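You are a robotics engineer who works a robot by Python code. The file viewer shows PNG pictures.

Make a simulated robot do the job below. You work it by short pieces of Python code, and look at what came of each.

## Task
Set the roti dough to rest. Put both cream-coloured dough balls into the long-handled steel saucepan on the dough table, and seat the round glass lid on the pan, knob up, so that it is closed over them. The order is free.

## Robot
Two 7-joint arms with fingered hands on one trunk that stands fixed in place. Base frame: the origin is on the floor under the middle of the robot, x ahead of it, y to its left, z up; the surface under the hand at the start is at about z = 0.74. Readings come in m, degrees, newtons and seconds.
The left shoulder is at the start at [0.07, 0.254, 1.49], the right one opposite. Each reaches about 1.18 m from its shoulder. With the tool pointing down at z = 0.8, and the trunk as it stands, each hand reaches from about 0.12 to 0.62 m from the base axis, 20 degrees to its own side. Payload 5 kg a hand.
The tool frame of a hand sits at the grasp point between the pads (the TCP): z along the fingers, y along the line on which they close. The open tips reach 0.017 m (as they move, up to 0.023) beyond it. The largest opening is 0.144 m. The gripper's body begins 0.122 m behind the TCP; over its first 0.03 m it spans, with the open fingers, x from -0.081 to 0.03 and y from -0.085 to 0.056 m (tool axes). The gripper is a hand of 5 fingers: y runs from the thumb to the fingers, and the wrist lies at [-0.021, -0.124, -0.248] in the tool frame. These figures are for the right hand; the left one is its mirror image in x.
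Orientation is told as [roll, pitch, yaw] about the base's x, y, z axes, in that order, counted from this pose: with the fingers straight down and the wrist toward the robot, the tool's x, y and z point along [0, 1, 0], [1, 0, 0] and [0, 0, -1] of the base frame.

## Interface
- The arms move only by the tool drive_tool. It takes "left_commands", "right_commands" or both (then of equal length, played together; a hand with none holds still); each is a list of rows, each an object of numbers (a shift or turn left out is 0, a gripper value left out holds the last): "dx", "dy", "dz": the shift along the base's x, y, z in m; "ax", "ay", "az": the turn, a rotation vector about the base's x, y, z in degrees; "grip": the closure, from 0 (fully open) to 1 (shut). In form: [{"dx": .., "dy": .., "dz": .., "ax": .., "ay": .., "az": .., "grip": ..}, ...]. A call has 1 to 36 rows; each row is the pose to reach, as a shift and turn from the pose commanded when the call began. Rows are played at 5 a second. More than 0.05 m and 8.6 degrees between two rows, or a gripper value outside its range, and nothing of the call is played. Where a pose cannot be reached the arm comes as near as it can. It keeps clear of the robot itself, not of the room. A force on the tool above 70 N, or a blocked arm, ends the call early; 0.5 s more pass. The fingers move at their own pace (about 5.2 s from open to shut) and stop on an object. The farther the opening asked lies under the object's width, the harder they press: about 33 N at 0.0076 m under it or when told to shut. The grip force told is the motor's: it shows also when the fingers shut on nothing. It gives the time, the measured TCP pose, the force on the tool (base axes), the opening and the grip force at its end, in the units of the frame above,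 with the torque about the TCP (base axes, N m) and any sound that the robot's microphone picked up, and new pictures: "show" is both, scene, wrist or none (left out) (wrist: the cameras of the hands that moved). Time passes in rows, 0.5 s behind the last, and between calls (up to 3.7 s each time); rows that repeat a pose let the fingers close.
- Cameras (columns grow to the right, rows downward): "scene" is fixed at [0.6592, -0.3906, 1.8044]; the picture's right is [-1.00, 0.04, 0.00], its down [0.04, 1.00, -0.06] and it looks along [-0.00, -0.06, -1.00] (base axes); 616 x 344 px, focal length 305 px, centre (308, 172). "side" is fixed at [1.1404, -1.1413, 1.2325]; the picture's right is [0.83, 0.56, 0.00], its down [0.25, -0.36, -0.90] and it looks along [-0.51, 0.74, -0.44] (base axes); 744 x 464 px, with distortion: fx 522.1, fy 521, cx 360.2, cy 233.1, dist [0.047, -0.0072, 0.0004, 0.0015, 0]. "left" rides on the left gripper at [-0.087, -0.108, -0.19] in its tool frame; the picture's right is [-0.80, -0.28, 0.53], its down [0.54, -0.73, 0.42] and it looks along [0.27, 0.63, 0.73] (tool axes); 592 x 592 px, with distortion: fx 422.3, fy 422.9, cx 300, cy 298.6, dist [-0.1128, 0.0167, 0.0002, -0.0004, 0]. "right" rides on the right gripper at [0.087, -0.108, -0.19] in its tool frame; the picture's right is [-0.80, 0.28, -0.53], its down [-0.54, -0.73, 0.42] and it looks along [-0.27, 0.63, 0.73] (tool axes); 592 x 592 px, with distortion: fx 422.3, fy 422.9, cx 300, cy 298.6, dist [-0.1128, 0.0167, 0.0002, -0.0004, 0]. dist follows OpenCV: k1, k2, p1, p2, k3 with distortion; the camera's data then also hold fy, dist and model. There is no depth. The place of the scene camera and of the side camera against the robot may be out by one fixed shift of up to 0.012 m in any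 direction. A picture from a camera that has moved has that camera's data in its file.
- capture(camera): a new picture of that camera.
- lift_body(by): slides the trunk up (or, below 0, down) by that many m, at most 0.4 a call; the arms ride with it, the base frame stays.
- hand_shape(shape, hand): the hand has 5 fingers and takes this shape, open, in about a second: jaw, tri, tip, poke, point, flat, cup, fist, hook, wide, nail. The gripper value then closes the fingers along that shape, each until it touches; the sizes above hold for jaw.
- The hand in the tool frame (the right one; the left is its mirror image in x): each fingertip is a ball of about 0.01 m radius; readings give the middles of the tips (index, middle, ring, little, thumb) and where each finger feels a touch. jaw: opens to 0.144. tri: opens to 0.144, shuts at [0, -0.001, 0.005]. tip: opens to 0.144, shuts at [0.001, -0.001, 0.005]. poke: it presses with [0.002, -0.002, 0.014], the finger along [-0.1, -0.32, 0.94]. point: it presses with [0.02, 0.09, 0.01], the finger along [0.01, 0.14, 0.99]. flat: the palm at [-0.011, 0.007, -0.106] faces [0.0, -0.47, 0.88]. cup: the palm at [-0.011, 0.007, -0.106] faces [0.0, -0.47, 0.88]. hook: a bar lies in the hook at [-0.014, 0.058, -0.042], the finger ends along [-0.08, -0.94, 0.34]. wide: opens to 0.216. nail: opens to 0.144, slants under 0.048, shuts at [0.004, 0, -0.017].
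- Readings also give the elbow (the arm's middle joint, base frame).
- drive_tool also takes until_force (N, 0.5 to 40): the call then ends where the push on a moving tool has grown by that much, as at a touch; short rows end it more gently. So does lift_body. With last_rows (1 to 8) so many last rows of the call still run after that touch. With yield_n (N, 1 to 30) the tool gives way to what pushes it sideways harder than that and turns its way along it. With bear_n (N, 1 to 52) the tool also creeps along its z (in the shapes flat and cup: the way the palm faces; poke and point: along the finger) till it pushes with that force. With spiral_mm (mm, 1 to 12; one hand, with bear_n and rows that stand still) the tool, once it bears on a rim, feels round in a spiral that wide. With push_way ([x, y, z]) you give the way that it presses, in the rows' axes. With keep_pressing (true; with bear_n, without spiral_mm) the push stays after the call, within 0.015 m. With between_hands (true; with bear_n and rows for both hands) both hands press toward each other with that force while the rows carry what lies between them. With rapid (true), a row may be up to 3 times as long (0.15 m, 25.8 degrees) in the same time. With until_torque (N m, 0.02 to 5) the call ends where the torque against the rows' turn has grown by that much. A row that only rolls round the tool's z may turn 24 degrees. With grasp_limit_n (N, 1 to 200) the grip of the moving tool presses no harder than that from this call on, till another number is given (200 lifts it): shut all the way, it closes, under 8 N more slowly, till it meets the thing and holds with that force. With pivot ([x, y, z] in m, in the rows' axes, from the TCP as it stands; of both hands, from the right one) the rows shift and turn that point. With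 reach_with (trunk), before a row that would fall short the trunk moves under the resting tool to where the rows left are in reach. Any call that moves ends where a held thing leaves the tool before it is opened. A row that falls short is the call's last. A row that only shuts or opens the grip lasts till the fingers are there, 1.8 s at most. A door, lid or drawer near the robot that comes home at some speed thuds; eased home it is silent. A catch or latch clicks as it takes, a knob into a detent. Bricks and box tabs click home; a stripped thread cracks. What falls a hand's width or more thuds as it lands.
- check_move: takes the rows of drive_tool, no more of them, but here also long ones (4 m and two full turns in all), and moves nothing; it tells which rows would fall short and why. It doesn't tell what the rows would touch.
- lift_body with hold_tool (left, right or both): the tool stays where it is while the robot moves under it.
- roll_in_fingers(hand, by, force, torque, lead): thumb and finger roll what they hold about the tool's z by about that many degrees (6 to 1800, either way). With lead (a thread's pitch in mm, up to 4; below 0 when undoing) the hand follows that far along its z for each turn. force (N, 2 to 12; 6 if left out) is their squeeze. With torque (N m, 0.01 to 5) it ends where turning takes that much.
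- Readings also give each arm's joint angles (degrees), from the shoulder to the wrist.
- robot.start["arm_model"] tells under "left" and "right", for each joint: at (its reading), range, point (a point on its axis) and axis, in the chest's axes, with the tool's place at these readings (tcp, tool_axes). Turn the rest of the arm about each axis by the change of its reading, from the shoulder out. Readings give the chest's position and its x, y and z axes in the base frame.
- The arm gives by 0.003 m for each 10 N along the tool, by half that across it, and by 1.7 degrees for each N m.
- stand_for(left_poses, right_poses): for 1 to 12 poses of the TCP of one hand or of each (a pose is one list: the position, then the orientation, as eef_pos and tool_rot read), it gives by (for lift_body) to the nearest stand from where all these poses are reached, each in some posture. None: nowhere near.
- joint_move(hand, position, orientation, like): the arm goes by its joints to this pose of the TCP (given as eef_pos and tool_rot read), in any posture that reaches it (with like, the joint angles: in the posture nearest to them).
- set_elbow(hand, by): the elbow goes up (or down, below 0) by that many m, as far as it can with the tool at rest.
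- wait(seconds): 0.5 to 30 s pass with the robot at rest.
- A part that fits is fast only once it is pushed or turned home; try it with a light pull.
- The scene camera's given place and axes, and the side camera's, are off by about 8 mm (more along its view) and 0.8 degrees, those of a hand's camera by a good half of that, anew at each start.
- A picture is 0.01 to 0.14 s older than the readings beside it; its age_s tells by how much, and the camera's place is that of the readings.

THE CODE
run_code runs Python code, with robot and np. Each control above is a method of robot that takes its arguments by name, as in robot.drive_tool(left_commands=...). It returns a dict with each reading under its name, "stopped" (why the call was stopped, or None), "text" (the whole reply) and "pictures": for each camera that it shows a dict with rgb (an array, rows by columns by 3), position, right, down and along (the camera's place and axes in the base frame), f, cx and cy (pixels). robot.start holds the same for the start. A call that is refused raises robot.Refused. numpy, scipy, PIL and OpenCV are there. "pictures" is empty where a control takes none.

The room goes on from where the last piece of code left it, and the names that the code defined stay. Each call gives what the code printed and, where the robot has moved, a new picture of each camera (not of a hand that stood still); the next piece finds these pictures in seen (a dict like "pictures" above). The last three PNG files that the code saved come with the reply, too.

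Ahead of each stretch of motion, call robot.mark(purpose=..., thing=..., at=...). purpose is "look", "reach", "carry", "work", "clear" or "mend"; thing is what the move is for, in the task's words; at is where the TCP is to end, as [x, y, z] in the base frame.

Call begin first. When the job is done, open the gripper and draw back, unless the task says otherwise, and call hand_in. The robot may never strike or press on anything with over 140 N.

Request:
begin()

```text
The code runs in /workdir/runs/start0.
clock: 0.0
left_eef_pos: [0.5935, -0.1057, 1.0659]
left_tool_rot: [0.1, 0.1, 0.0]
left_wrist_force: [1.1, 0.4, 0.3]
left_moment: [-0.04, -0.03, 0.0]
left_width: 0.1435
left_grip_force: 0.1
left_shape: jaw
left_fingertips: [[-0.0096, 0.0812, 0.0042], [0.0161, 0.0819, 0.0066], [0.0395, 0.0828, -0.0006], [0.061, 0.0806, -0.0268], [0.0001, -0.0831, 0.0031]]
left_joint angles: [17.9, -5.7, -43.3, 114.8, -17.5, -103.6, 36.6]
left_elbow: [0.2389, 0.1852, 1.0578]
right_eef_pos: [0.5762, -0.6013, 1.1043]
right_tool_rot: [-0.1, 0.1, -0.1]
right_wrist_force: [-0.2, 0.8, 0.4]
right_moment: [-0.02, -0.02, -0.02]
right_width: 0.1436
right_grip_force: 0.1
right_shape: jaw
right_fingertips: [[0.0087, 0.0809, 0.005], [-0.016, 0.0815, 0.0058], [-0.0387, 0.0835, -0.0002], [-0.0607, 0.0802, -0.0264], [0.0004, -0.0826, 0.0034]]
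right_joint angles: [-32.1, 70.7, 27.7, 115.4, 61.5, -56.1, 18.6]
right_elbow: [0.0221, -0.701, 1.3553]
trunk travel left (down, up): [-0.588, 0.352]
chest position: [0.0055, -0.0048, 1.4894]
chest axes: [[1.0, -0.0002, -0.0035], [0.0002, 1.0, 0.0034], [0.0035, -0.0034, 1.0]]
at 0 s; pictures: scene, right, left, side
```

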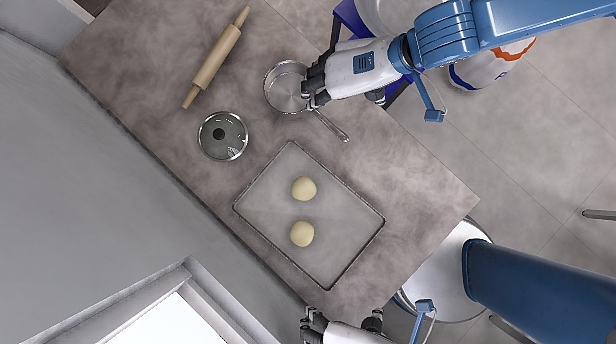

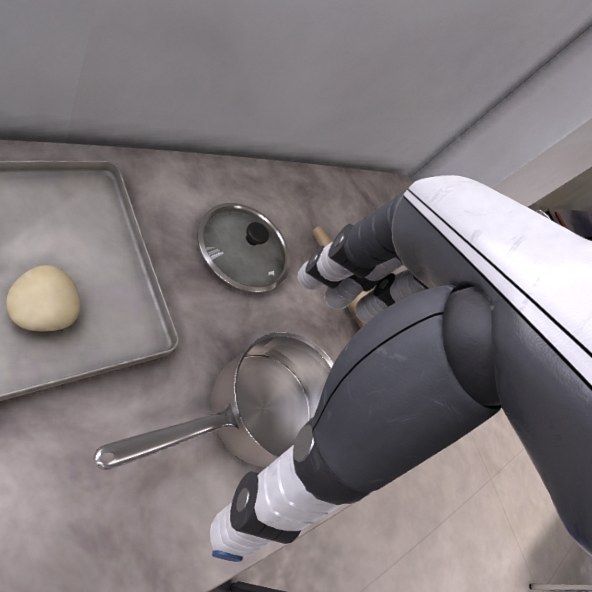

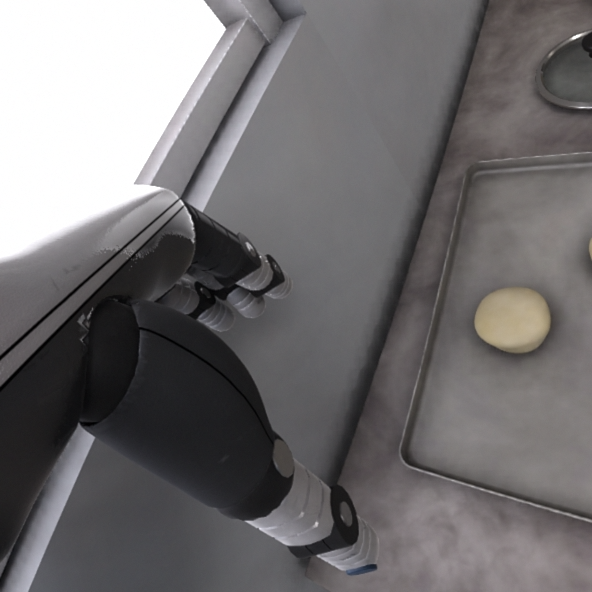

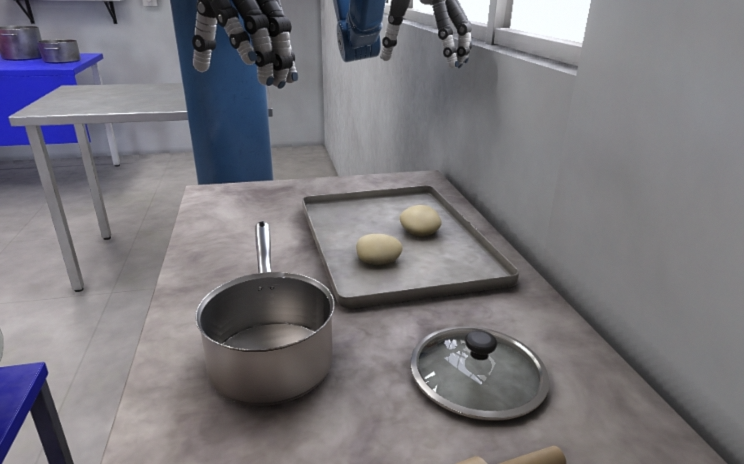

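```python
import cv2, json
from PIL import Image
S=robot.start
print(S.keys())
P=S['pictures']
for k,v in P.items():
    print(k,{a:(b if a!='rgb' else b.shape) for a,b in v.items()})
print(S['arm_model'])
def crop(p,box,sc,name):
    im=Image.fromarray(p['rgb']).crop(box)
    im=im.resize((im.width*sc,im.height*sc),Image.BICUBIC); im.save(name)
crop(P['scene'],(170,30,400,300),5,'a.png')
crop(P['side'],(180,170,570,440),4,'b.png')
crop(P['right'],(0,180,370,490),4,'c.png')
```

```text
dict_keys(['stopped', 'text', 'clock', 'left_eef_pos', 'left_tool_rot', 'left_wrist_force', 'left_moment', 'left_width', 'left_grip_force', 'left_shape', 'left_fingertips', 'left_joint angles', 'left_elbow', 'right_eef_pos', 'right_tool_rot', 'right_wrist_force', 'right_moment', 'right_width', 'right_grip_force', 'right_shape', 'right_fingertips', 'right_joint angles', 'right_elbow', 'trunk travel left (down, up)', 'chest position', 'chest axes', 'pictures', 'arm_model'])
scene {'position': array([ 0.6592, -0.3906,  1.8044]), 'right': array([-0.9992,  0.0412,  0.    ]), 'down': array([ 0.0411,  0.9974, -0.0584]), 'along': array([-0.0024, -0.0583, -0.9983]), 'f': 305.0, 'cx': 308.0, 'cy': 172.0, 'age_s': 0.099, 'rgb': (344, 616, 3)}
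right {'position': array([ 0.4691, -0.5126,  1.296 ]), 'right': array([ 0.284 , -0.7972,  0.5328]), 'down': array([-0.7262, -0.5416, -0.4233]), 'along': array([ 0.626 , -0.2667, -0.7329]), 'f': 422.3, 'cx': 300.0, 'cy': 298.6, 'fy': 422.9, 'dist': array([-0.1128,  0.0167,  0.0002, -0.0004,  0.    ]), 'model': 'radial', 'age_s': 0.07, 'rgb': (592, 592, 3)}
left {'position': array([ 0.4859, -0.1933,  1.2546]), 'right': array([-0.2848, -0.7952, -0.5352]), 'down': array([-0.7265,  0.5434, -0.4207]), 'along': array([ 0.6254,  0.2691, -0.7325]), 'f': 422.3, 'cx': 300.0, 'cy': 298.6, 'fy': 422.9, 'dist': array([-0.1128,  0.0167,  0.0002, -0.0004,  0.    ]), 'model': 'radial', 'age_s': 0.083, 'rgb': (592, 592, 3)}
side {'position': array([ 1.1404, -1.1413,  1.2325]), 'right': array([0.8255, 0.5644, 0.    ]), 'down': array([ 0.2483, -0.3632, -0.898 ]), 'along': array([-0.5068,  0.7413, -0.44  ]), 'f': 522.1, 'cx': 360.2, 'cy': 233.1, 'fy': 521.0, 'dist': array([ 0.047 , -0.0072,  0.0004,  0.0015,  0.    ]), 'model': 'radial', 'age_s': 0.08, 'rgb': (464, 744, 3)}
{'left': {'at': [17.94, -5.73, -43.31, 114.78, -17.54, -103.57, 36.57], 'range': [[-66.0, 170.0], [-23.0, 147.0], [-147.0, 147.0], [2.0, 144.0], [-164.0, 164.0], [-115.0, 115.0], [-172.0, 172.0]], 'point': [[0.0648, 0.1767, 0.0001], [0.0648, 0.2587, -0.0002], [0.1083, 0.2442, -0.1329], [0.2333, 0.1865, -0.4322], [0.3192, 0.0936, -0.3664], [0.4599, -0.0755, -0.1716], [0.4932, -0.0757, -0.2153]], 'axis': [[0.0, -1.0, 0.0034], [0.9503, 0.001, 0.3114], [-0.3098, 0.1031, 0.9452], [-0.6744, -0.7245, -0.142], [-0.4786, 0.5755, -0.6631], [-0.4737, -0.8051, -0.3569], [-0.6063, 0.0042, 0.7952]], 'slides': [False, False, False, False, False, False, False], 'tcp': [0.5855, -0.0981, -0.419], 'tool_axes': [[-0.0001, 1.0, -0.0054], [1.0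, 0.0001, 0.0056], [0.0056, -0.0054, -1.0]]}, 'right': {'at': [-32.13, 70.67, 27.71, 115.36, 61.52, -56.15, 18.59], 'range': [[-66.0, 170.0], [-23.0, 147.0], [-147.0, 147.0], [2.0, 144.0], [-164.0, 164.0], [-115.0, 115.0], [-172.0, 172.0]], 'point': [[0.0648, -0.1667, 0.0012], [0.0648, -0.2487, 0.0015], [0.0402, -0.3813, -0.0375], [0.0174, -0.6962, -0.1318], [0.1599, -0.6919, -0.1375], [0.443, -0.614, -0.1278], [0.4763, -0.6143, -0.1716]], 'axis': [[0.0, -1.0, 0.0034], [-0.8487, 0.0018, 0.5288], [-0.175, -0.9446, -0.2777], [0.047, -0.2898, 0.9559], [0.9636, 0.2652, 0.033], [0.2537, -0.9465, 0.1993], [0.6066, -0.0049, -0.795]], 'slides': [False, False, False, False, False, False, False], 'tcp': [0.5687, -0.5942, -0.3754], 'tool_axes': [[-0.0003, 1.0, -0.0063], [1.0, 0.0003, 0.006], [0.006, -0.0063, -1.0]]}}
at 0 s; pictures: a.png, b.png, c.png
```

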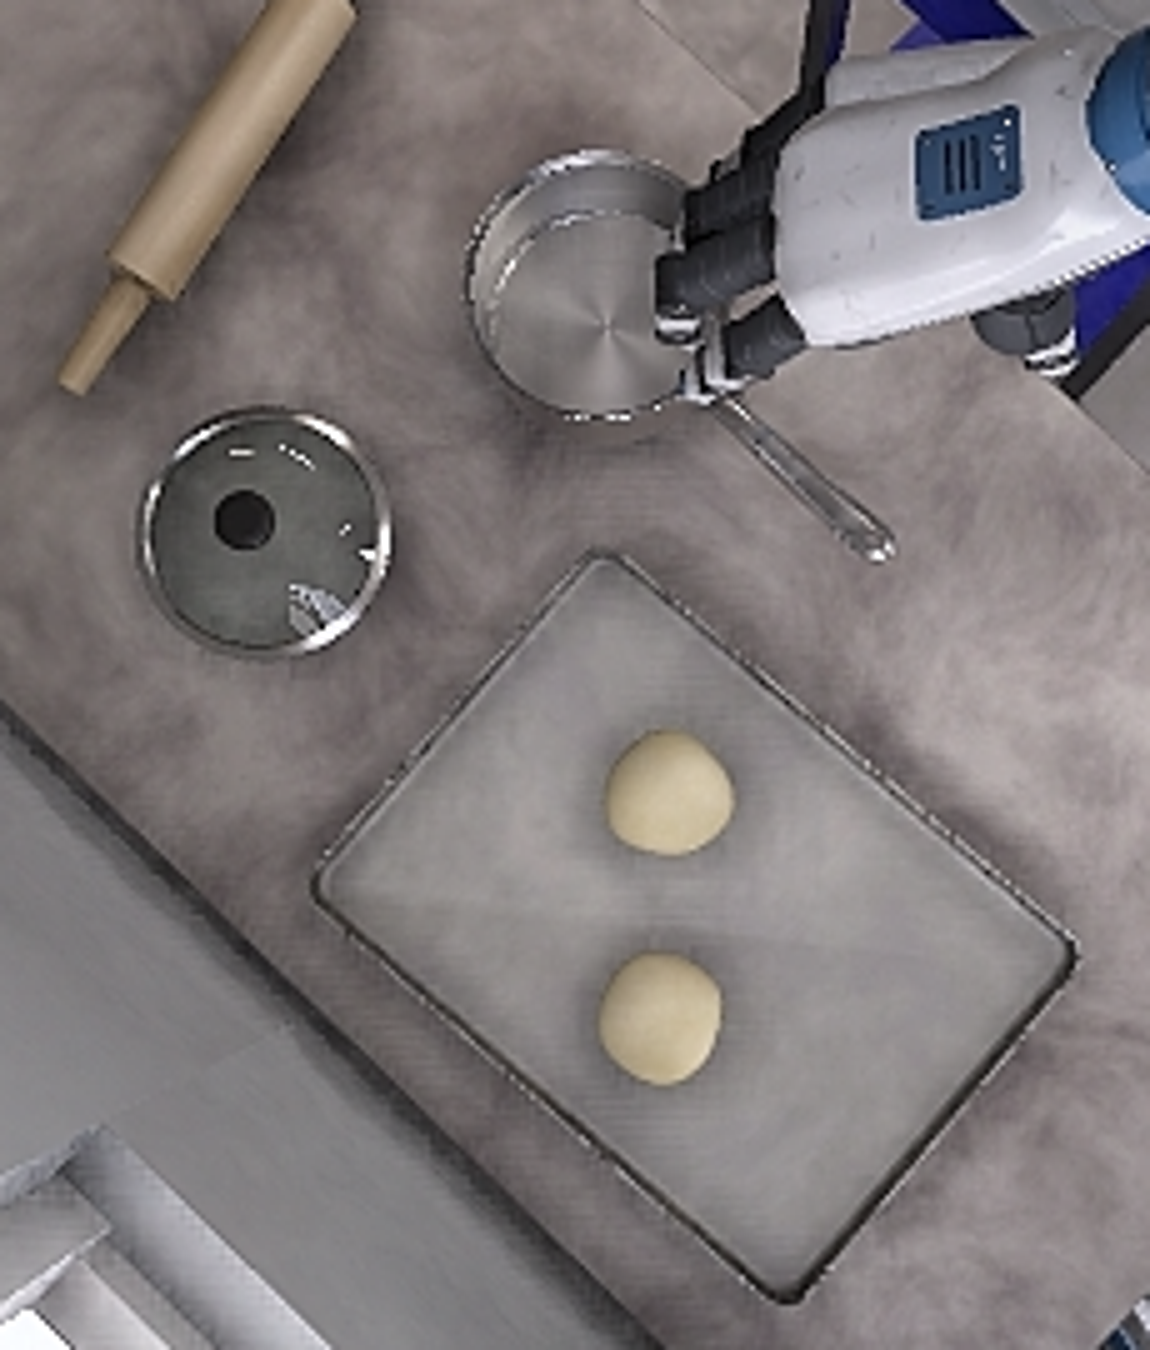

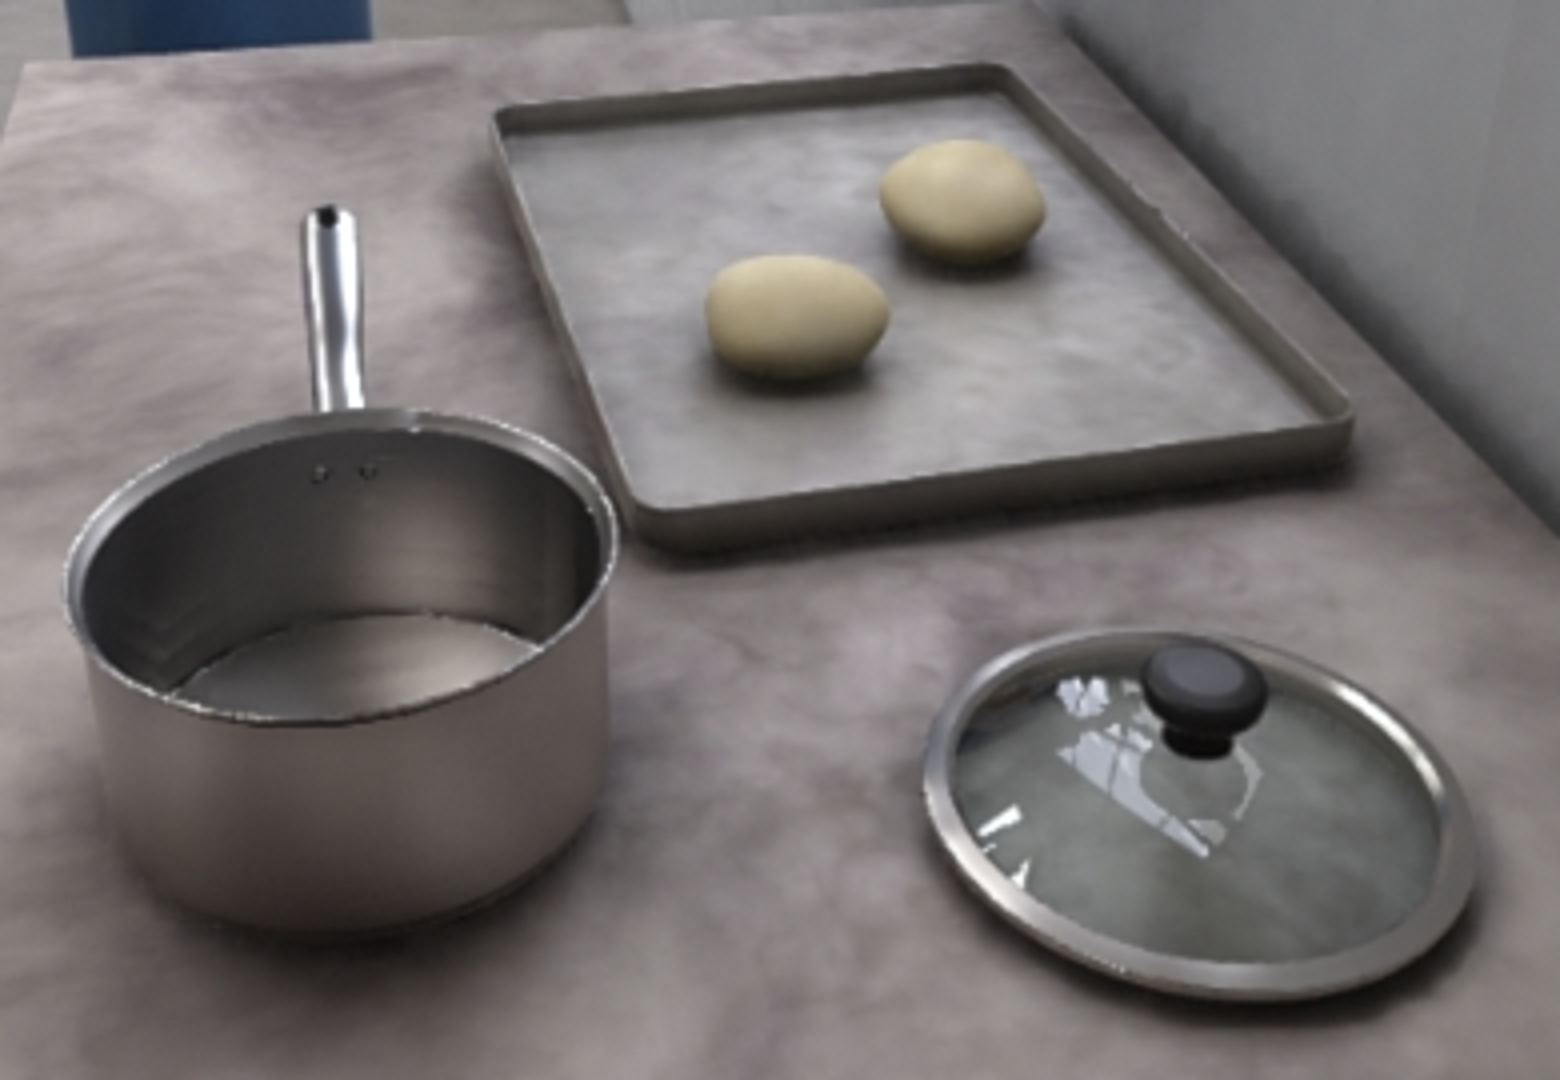

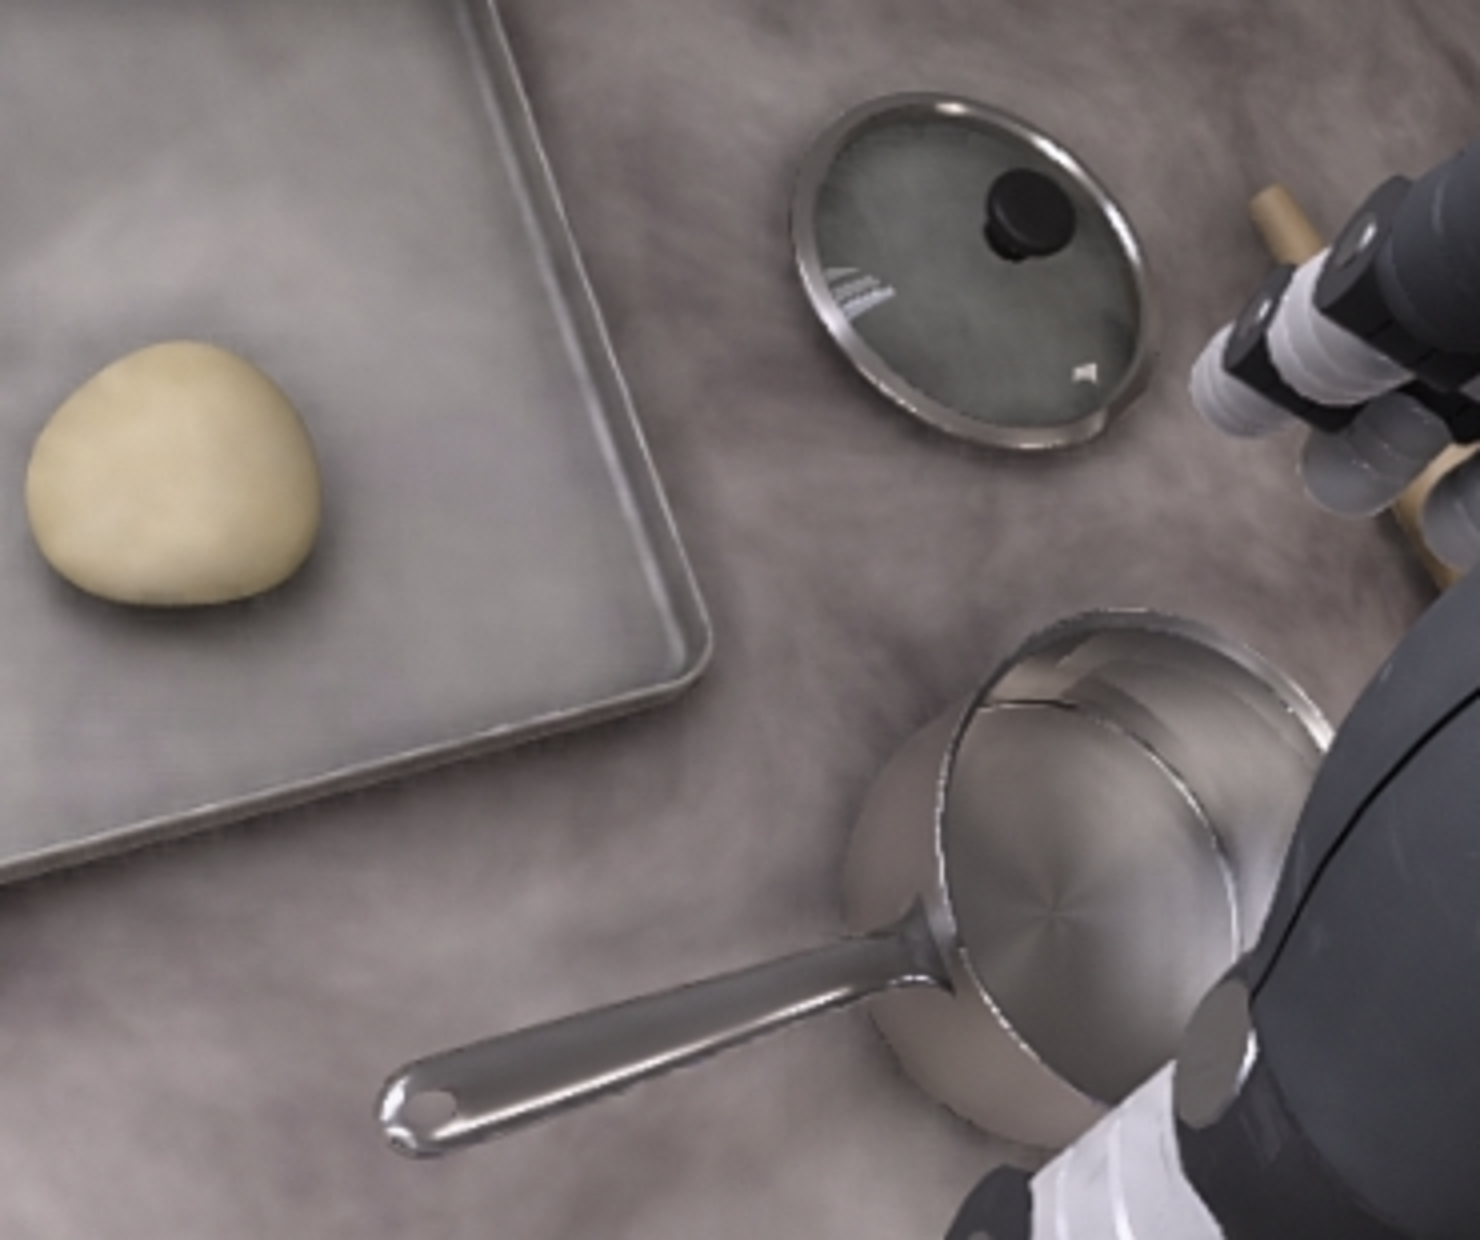

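```python
from scipy.spatial.transform import Rotation as Rot
from scipy.optimize import least_squares
def camK(p):
    return np.array([[p['f'],0,p['cx']],[0,p.get('fy',p['f']),p['cy']],[0,0,1.]]), np.array(p.get('dist',np.zeros(5)),float)
def camR(p):
    R=np.array([p['right'],p['down'],p['along']],float)
    u,s,vt=np.linalg.svd(R); return u@vt
def ray(p,uv):
    K,D=camK(p)
    n=cv2.undistortPointsIter(np.array([[uv]],float),K,D,None,None,(3,50,1e-9))[0,0]
    d=camR(p).T@np.array([n[0],n[1],1.]); return np.array(p['position'],float),d/np.linalg.norm(d)
def proj(p,X):
    X=np.atleast_2d(np.array(X,float)); K,D=camK(p)
    c=(X-p['position'])@camR(p).T
    return cv2.projectPoints(c,np.zeros(3),np.zeros(3),K,D)[0][:,0]
def onz(p,uv,z):
    o,d=ray(p,uv); return o+d*(z-o[2])/d[2]
def tri(obs):
    A=np.zeros((3,3));b=np.zeros(3);rs=[]
    for p,uv in obs:
        o,d=ray(p,uv);M=np.eye(3)-np.outer(d,d);A+=M;b+=M@o;rs.append((o,M))
    X=np.linalg.solve(A,b)
    return X,[round(float(np.linalg.norm(M@(X-o))),4) for o,M in rs]
np.set_printoptions(precision=4,suppress=True)
a=lambda u,v:(170+u/5,30+v/5); b=lambda u,v:(180+u/4,170+v/4); c=lambda u,v:(u/4,180+v/4)
F={
'ball1':dict(scene=a(670,793),side=b(796,317),right=c(175,476)),
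'ball2':dict(scene=a(660,1018),side=b(963,203),left=(513,320)),
'knob':dict(scene=a(244,520),side=b(1205,680),right=c(1033,210)),
'htip':dict(scene=a(875,543),side=b(328,216),right=c(430,1108)),
'tr1':dict(scene=a(603,552),side=b(650,510),right=c(703,672)),
'tr2':dict(scene=a(313,885),side=b(1350,418),right=(115,165),left=(471,165)),
'tr3':dict(scene=a(790,1303),side=b(1000,64),left=(403,460)),
'tr4':dict(scene=a(1078,952),side=b(497,110)),
'panbot':dict(scene=a(610,330),right=c(1055,915)),
}
for k,o in F.items():
    print(k,*tri([(P[n],uv) for n,uv in o.items()]))
crop(P['left'],(380,20,592,500),3,'a.png')
crop(P['right'],(0,130,300,330),4,'b.png')
```

```text
ball1 [ 0.6782 -0.3976  0.7735] [0.0062, 0.0042, 0.0077]
ball2 [ 0.6861 -0.2473  0.7757] [0.0018, 0.0032, 0.0033]
knob [ 0.9533 -0.5858  0.8005] [0.0059, 0.0028, 0.0052]
htip [ 0.5402 -0.5523  0.8484] [0.0067, 0.0081, 0.0097]
tr1 [ 0.7162 -0.565   0.769 ] [0.0055, 0.0047, 0.0073]
tr2 [ 0.9228 -0.3409  0.771 ] [0.0074, 0.002, 0.0063, 0.006]
tr3 [ 0.6085 -0.0601  0.7773] [0.0038, 0.0019, 0.0034]
tr4 [ 0.3991 -0.2801  0.7713] [0.0045, 0.0045]
panbot [ 0.7003 -0.7059  0.7949] [0.0018, 0.0018]
at 0 s; pictures: a.png, b.png
```

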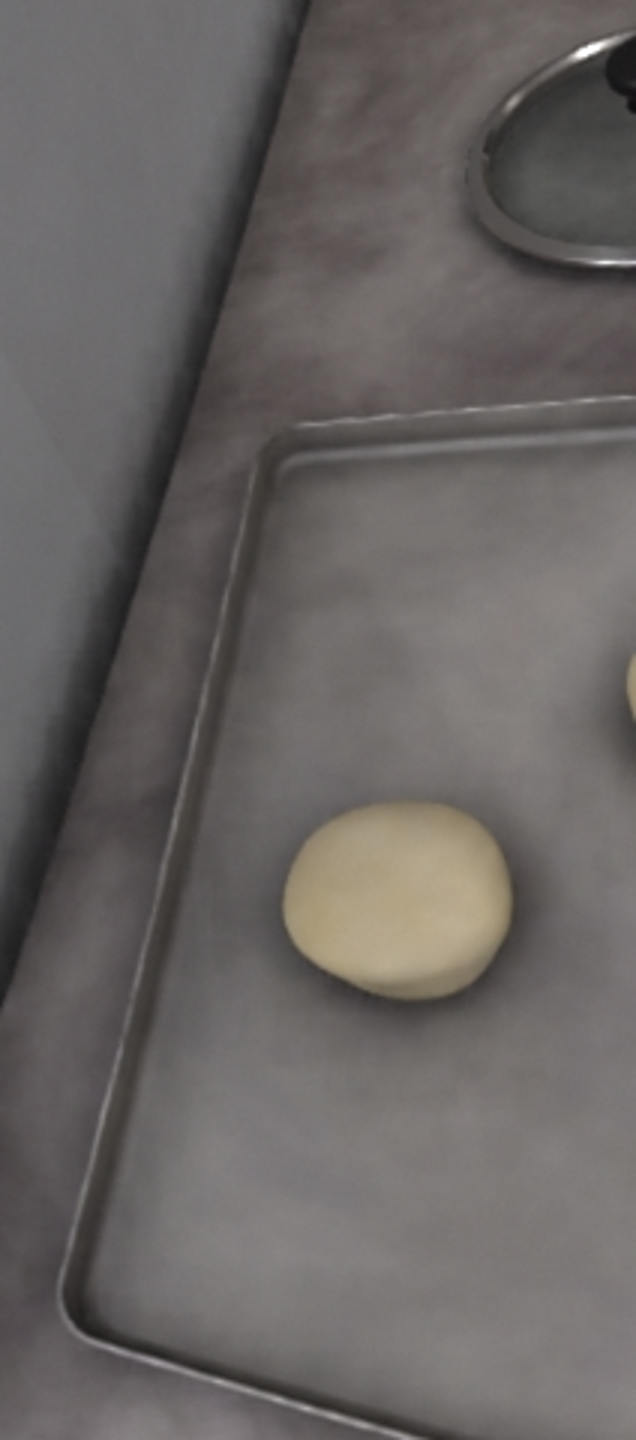

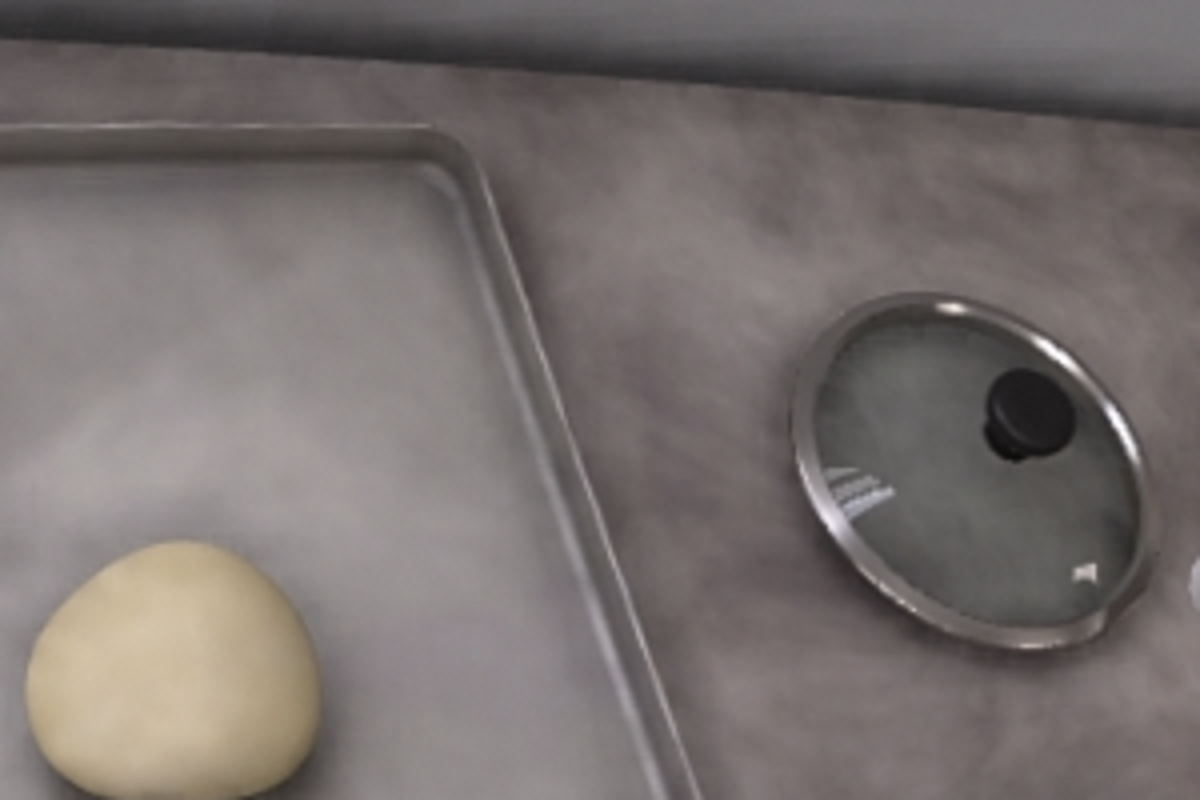

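```python
from PIL import ImageDraw
R0=np.array([[0,1,0],[1,0,0],[0,0,-1.]]).T
def toolR(rpy): return Rot.from_euler('xyz',rpy,degrees=True).as_matrix()@R0
def tips(S,h):
    return np.array(S[h+'_eef_pos'])+np.array(S[h+'_fingertips'])@toolR(S[h+'_tool_rot']).T
def ov(p,box,sc,name,pts=(),lines=(),pj=None):
    pj=pj or proj
    im=Image.fromarray(p['rgb']).crop(box); im=im.resize((im.width*sc,im.height*sc),Image.BICUBIC)
    d=ImageDraw.Draw(im)
    if len(pts):
        for u,v in (pj(p,pts)-box[:2])*sc: d.ellipse([u-3,v-3,u+3,v+3],fill=(255,0,0))
    for L in lines:
        q=(pj(p,L)-box[:2])*sc; d.line([tuple(x) for x in q],fill=(0,255,0),width=1)
    im.save(name)
T=np.vstack([tips(S,'left'),tips(S,'right')])
ov(P['side'],(180,0,490,100),5,'a.png',T)
ov(P['right'],(180,200,440,592),3,'b.png',T[5:])
ov(P['left'],(140,200,400,592),3,'c.png',T[:5])
print(T)
```

```text
[[ 0.6747 -0.1153  1.0615]
 [ 0.6754 -0.0896  1.0592]
 [ 0.6763 -0.0662  1.0664]
 [ 0.6741 -0.0447  1.0927]
 [ 0.5104 -0.1056  1.0629]
 [ 0.6571 -0.5927  1.0991]
 [ 0.6577 -0.6175  1.0984]
 [ 0.6596 -0.6401  1.1044]
 [ 0.6563 -0.6621  1.1307]
 [ 0.4936 -0.6008  1.101 ]]
at 0 s; pictures: a.png, b.png, c.png
```

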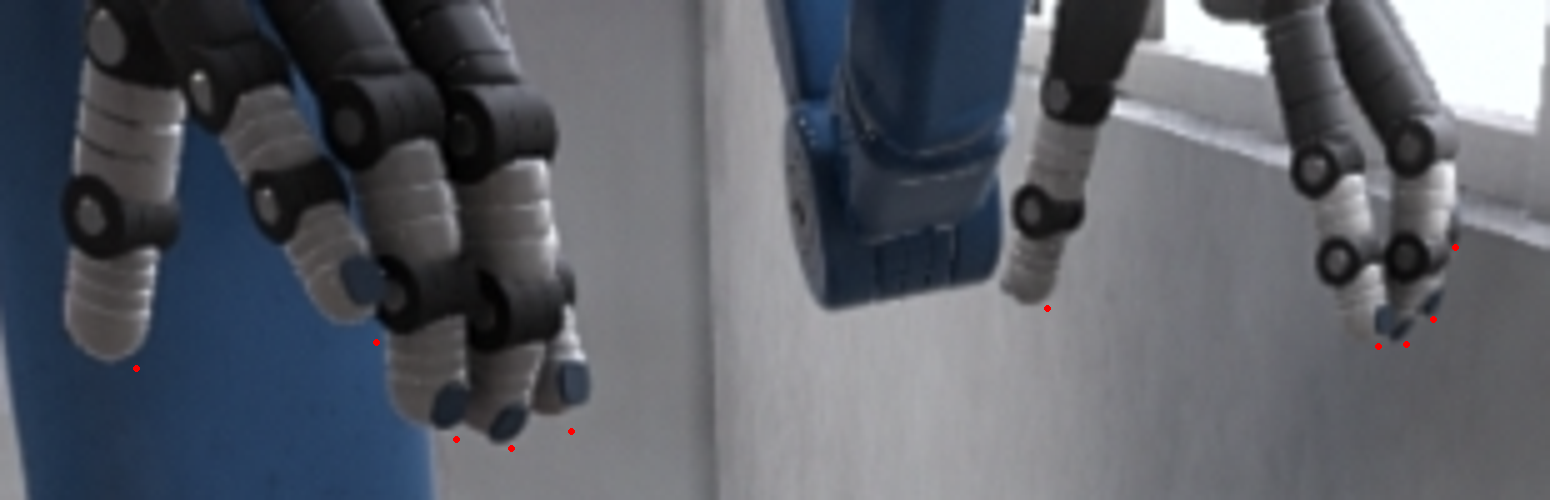

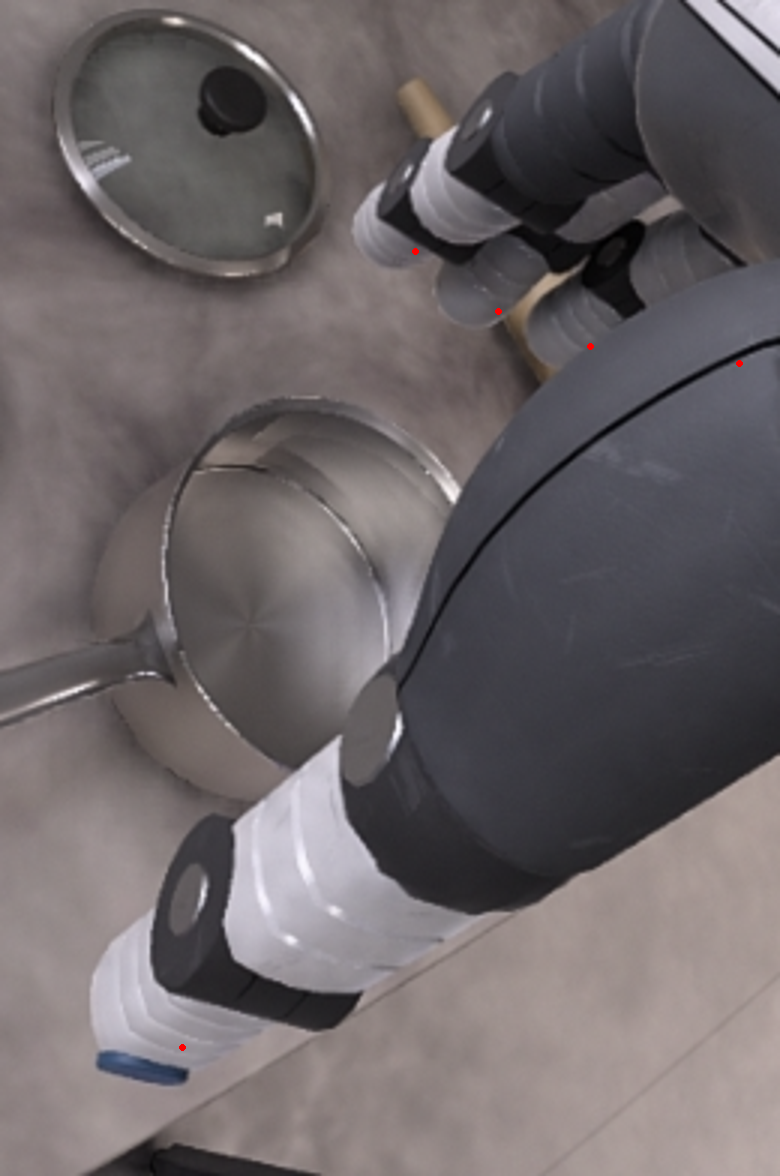

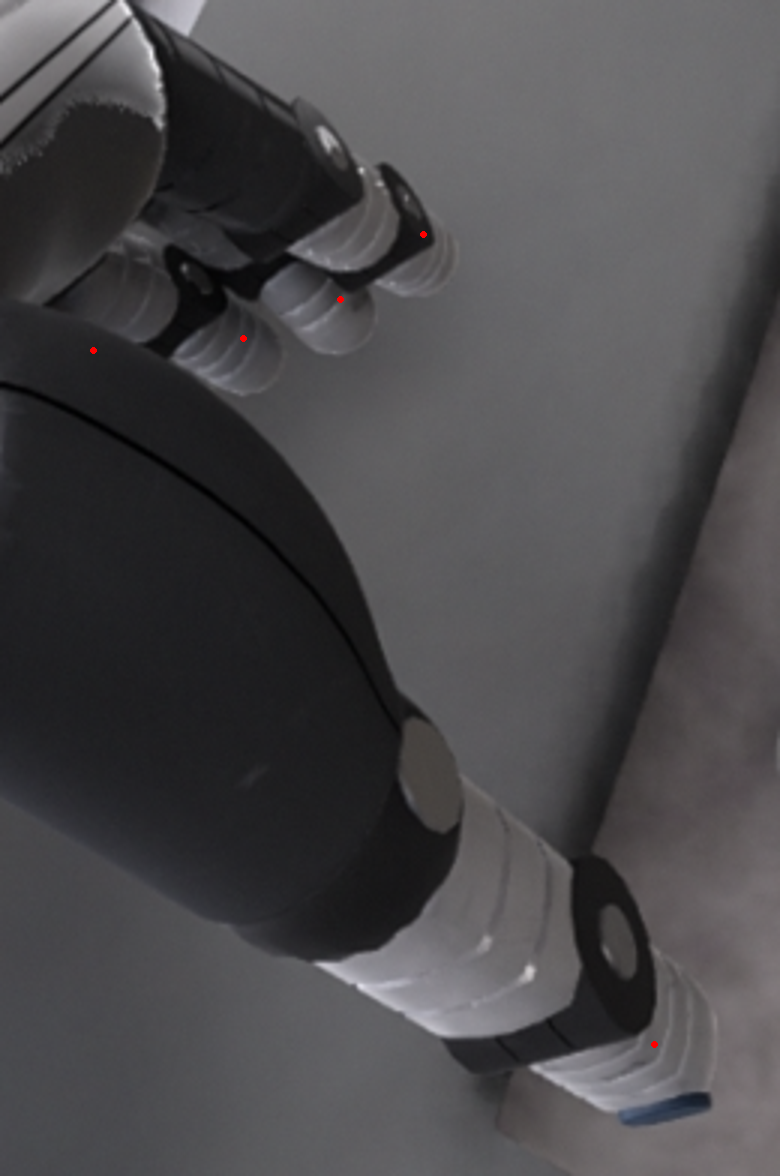

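```python
for k in P: P[k]['name']=k
E={k:np.zeros(6) for k in P}
def cor(p,e=None):
    e=E[p['name']] if e is None else e
    R=camR(p); q=dict(p); R2=Rot.from_rotvec(e[3:]).as_matrix()@R
    q['position']=np.array(p['position'])+R.T@e[:3]; q['right'],q['down'],q['along']=R2
    return q
PT={k:[(P[n],uv) for n,uv in o.items()] for k,o in F.items() if k!='panbot'}
PT['tr2']=[(P['scene'],a(313,885)),(P['side'],b(1350,418)),(P['right'],(462/4,130+140/4)),(P['left'],(380+268/3,20+437/3))]
PT['tr3']=[(P['scene'],a(790,1303)),(P['side'],b(1000,64)),(P['left'],(380+66/3,20+1318/3))]
PT['pin']=[(P['scene'],a(72,385)),(P['right'],c(1265,193))]
KN=[]
sd=lambda u,v:(180+u/5,v/5)
for i,uv in zip([9,8,7,6,5,4,0],[(107,322),(349,290),(425,392),(492,407),(553,382),(1025,280),(1363,315)]): KN.append((P['side'],sd(*uv),T[i],1.5))
for i,(u,v) in zip([5,6,7,9],[(390,230),(476,287),(566,331),(143,1015)]): KN.append((P['right'],(180+u/3,200+v/3),T[i],3))
for i,(u,v) in zip([0,1,2,4],[(420,259),(337,315),(243,355),(665,1050)]): KN.append((P['left'],(140+u/3,200+v/3),T[i],3))
CI={'pan':[(P['side'],[b(*x) for x in [(64,590),(90,520),(150,468),(230,432),(310,412),(400,408),(480,420),(560,455),(605,495),(620,540),(605,590),(560,645),(480,690),(400,715),(300,726),(220,720),(150,698),(90,655)]]),
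 (P['scene'],[a(*x) for x in [(466,285),(480,225),(520,178),(595,150),(660,165),(480,345),(520,395),(595,422),(650,412)]]),
 (P['right'],[c(*x) for x in [(935,830),(945,750),(985,680),(1050,625),(1130,606),(1210,625),(1280,675),(1330,735),(945,920),(975,1000),(1030,1065),(1090,1105)]])],
 'lid':[(P['scene'],[a(*x) for x in [(137,530),(265,406),(393,532),(265,660),(175,442),(355,443),(355,622),(175,622)]]),
 (P['side'],[b(*x) for x in [(922,780),(950,700),(1030,645),(1130,626),(1250,640),(1360,688),(1440,760),(1478,850),(1450,935),(1370,985),(1260,1002),(1130,980),(1020,925),(945,850)]]),
 (P['right'],[c(*x) for x in [(791,220),(810,150),(860,105),(925,91),(1000,110),(1080,165),(1135,240),(1152,320),(1135,395),(1090,438),(1030,452),(950,435),(870,385),(812,305)]])]}
C0={'pan':[.72,-.72,.84,.09],'lid':[.95,-.58,.75,.09]}
def circ(cc,n=120):
    t=np.linspace(0,2*np.pi,n); return np.c_[cc[0]+cc[3]*np.cos(t),cc[1]+cc[3]*np.sin(t),np.full(n,cc[2])]
def cdist(q,cc,uvs):
    L=proj(q,circ(cc)); A=L[:-1];B=L[1:]; d=B-A; out=[]
    for uv in uvs:
        i=np.argmin((((A+B)/2-uv)**2).sum(1)); w=uv-A[i]
        out.append((d[i,0]*w[1]-d[i,1]*w[0])/np.linalg.norm(d[i]))
    return np.array(out)
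def BA():
    cams=list(E); pk=list(PT); ck=list(CI)
    x0=np.concatenate([E[k] for k in cams]+[tri([(cor(p),uv) for p,uv in PT[k]])[0] for k in pk]+[C0[k] for k in ck])
    def un(x):
        e={k:x[6*i:6*i+6] for i,k in enumerate(cams)};o=6*len(cams)
        X={k:x[o+3*i:o+3*i+3] for i,k in enumerate(pk)};o+=3*len(pk)
        return e,X,{k:x[o+4*i:o+4*i+4] for i,k in enumerate(ck)}
    def f(x):
        e,X,C=un(x);r=[];ch={}
        def q(p):
            if id(p) not in ch: ch[id(p)]=cor(p,e[p['name']])
            return ch[id(p)]
        for k in cams:
            s=np.array([.008,.008,.011]+[.009]*3) if k in('scene','side') else np.array([.003,.003,.004]+[.005]*3)
            r.append(e[k]/s)
        for k in pk:
            for p,uv in PT[k]: r.append((proj(q(p),X[k])[0]-uv)/(0.7 if p['name']=='scene' else 1.3))
        for p,uv,Xk,s in KN: r.append((proj(q(p),Xk)[0]-uv)/s)
        for k in ck:
            for p,uvs in CI[k]: r.append(cdist(q(p),C[k],np.array(uvs))/1.2)
        return np.concatenate(r)
    s=least_squares(f,x0,loss='soft_l1',x_scale=0.01)
    e,X,C=un(s.x); E.update(e); C0.update(C)
    sg=un(np.sqrt(np.diag(np.linalg.inv(s.jac.T@s.jac))))
    print('rms',np.sqrt(np.mean(s.fun**2)))
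    for d,g in zip((e,X,C),sg):
        for k in d: print(k,d[k],'+-',g[k])
    return X
X=BA()
for n in('scene','side','right'):
    ov(cor(P[n]),{'scene':(170,30,400,300),'side':(180,170,570,440),'right':(0,180,370,490)}[n],4,n+'.png',list(X.values()),[circ(v) for v in C0.values()])
```

```text
rms 0.5360736744116888
scene [-0.0071 -0.0044  0.0001 -0.0025  0.0077  0.013 ] +- [0.0084 0.0067 0.0047 0.0062 0.0082 0.0048]
right [ 0.0039  0.0035 -0.0034  0.0016 -0.0057  0.0029] +- [0.0019 0.0018 0.0023 0.004  0.0053 0.0045]
left [-0.001  -0.0018 -0.0033 -0.007  -0.0051 -0.0032] +- [0.0019 0.0023 0.0025 0.007  0.0057 0.0054]
side [ 0.0011  0.0051  0.0063  0.0061 -0.0078  0.0051] +- [0.0037 0.0037 0.0056 0.004  0.004  0.0039]
ball1 [ 0.6883 -0.4021  0.7634] +- [0.0023 0.0025 0.0036]
ball2 [ 0.6961 -0.2528  0.7662] +- [0.0024 0.0025 0.0036]
knob [ 0.9648 -0.5924  0.797 ] +- [0.0033 0.0026 0.0031]
htip [ 0.5494 -0.5594  0.8382] +- [0.0018 0.002  0.0031]
tr1 [ 0.7273 -0.5726  0.7618] +- [0.0025 0.0025 0.0033]
tr2 [ 0.9333 -0.346   0.7646] +- [0.0032 0.0031 0.0035]
tr3 [ 0.6175 -0.0612  0.7655] +- [0.0024 0.0029 0.0046]
tr4 [ 0.4137 -0.2878  0.763 ] +- [0.0033 0.0035 0.0047]
pin [ 1.0911 -0.6932  0.7722] +- [0.0063 0.0039 0.0077]
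pan [ 0.7212 -0.7327  0.8323  0.089 ] +- [0.002  0.0021 0.0022 0.0007]
lid [ 0.9654 -0.592   0.7503  0.09  ] +- [0.0031 0.0025 0.003  0.0007]
at 0 s; pictures: scene.png, side.png, right.png
```

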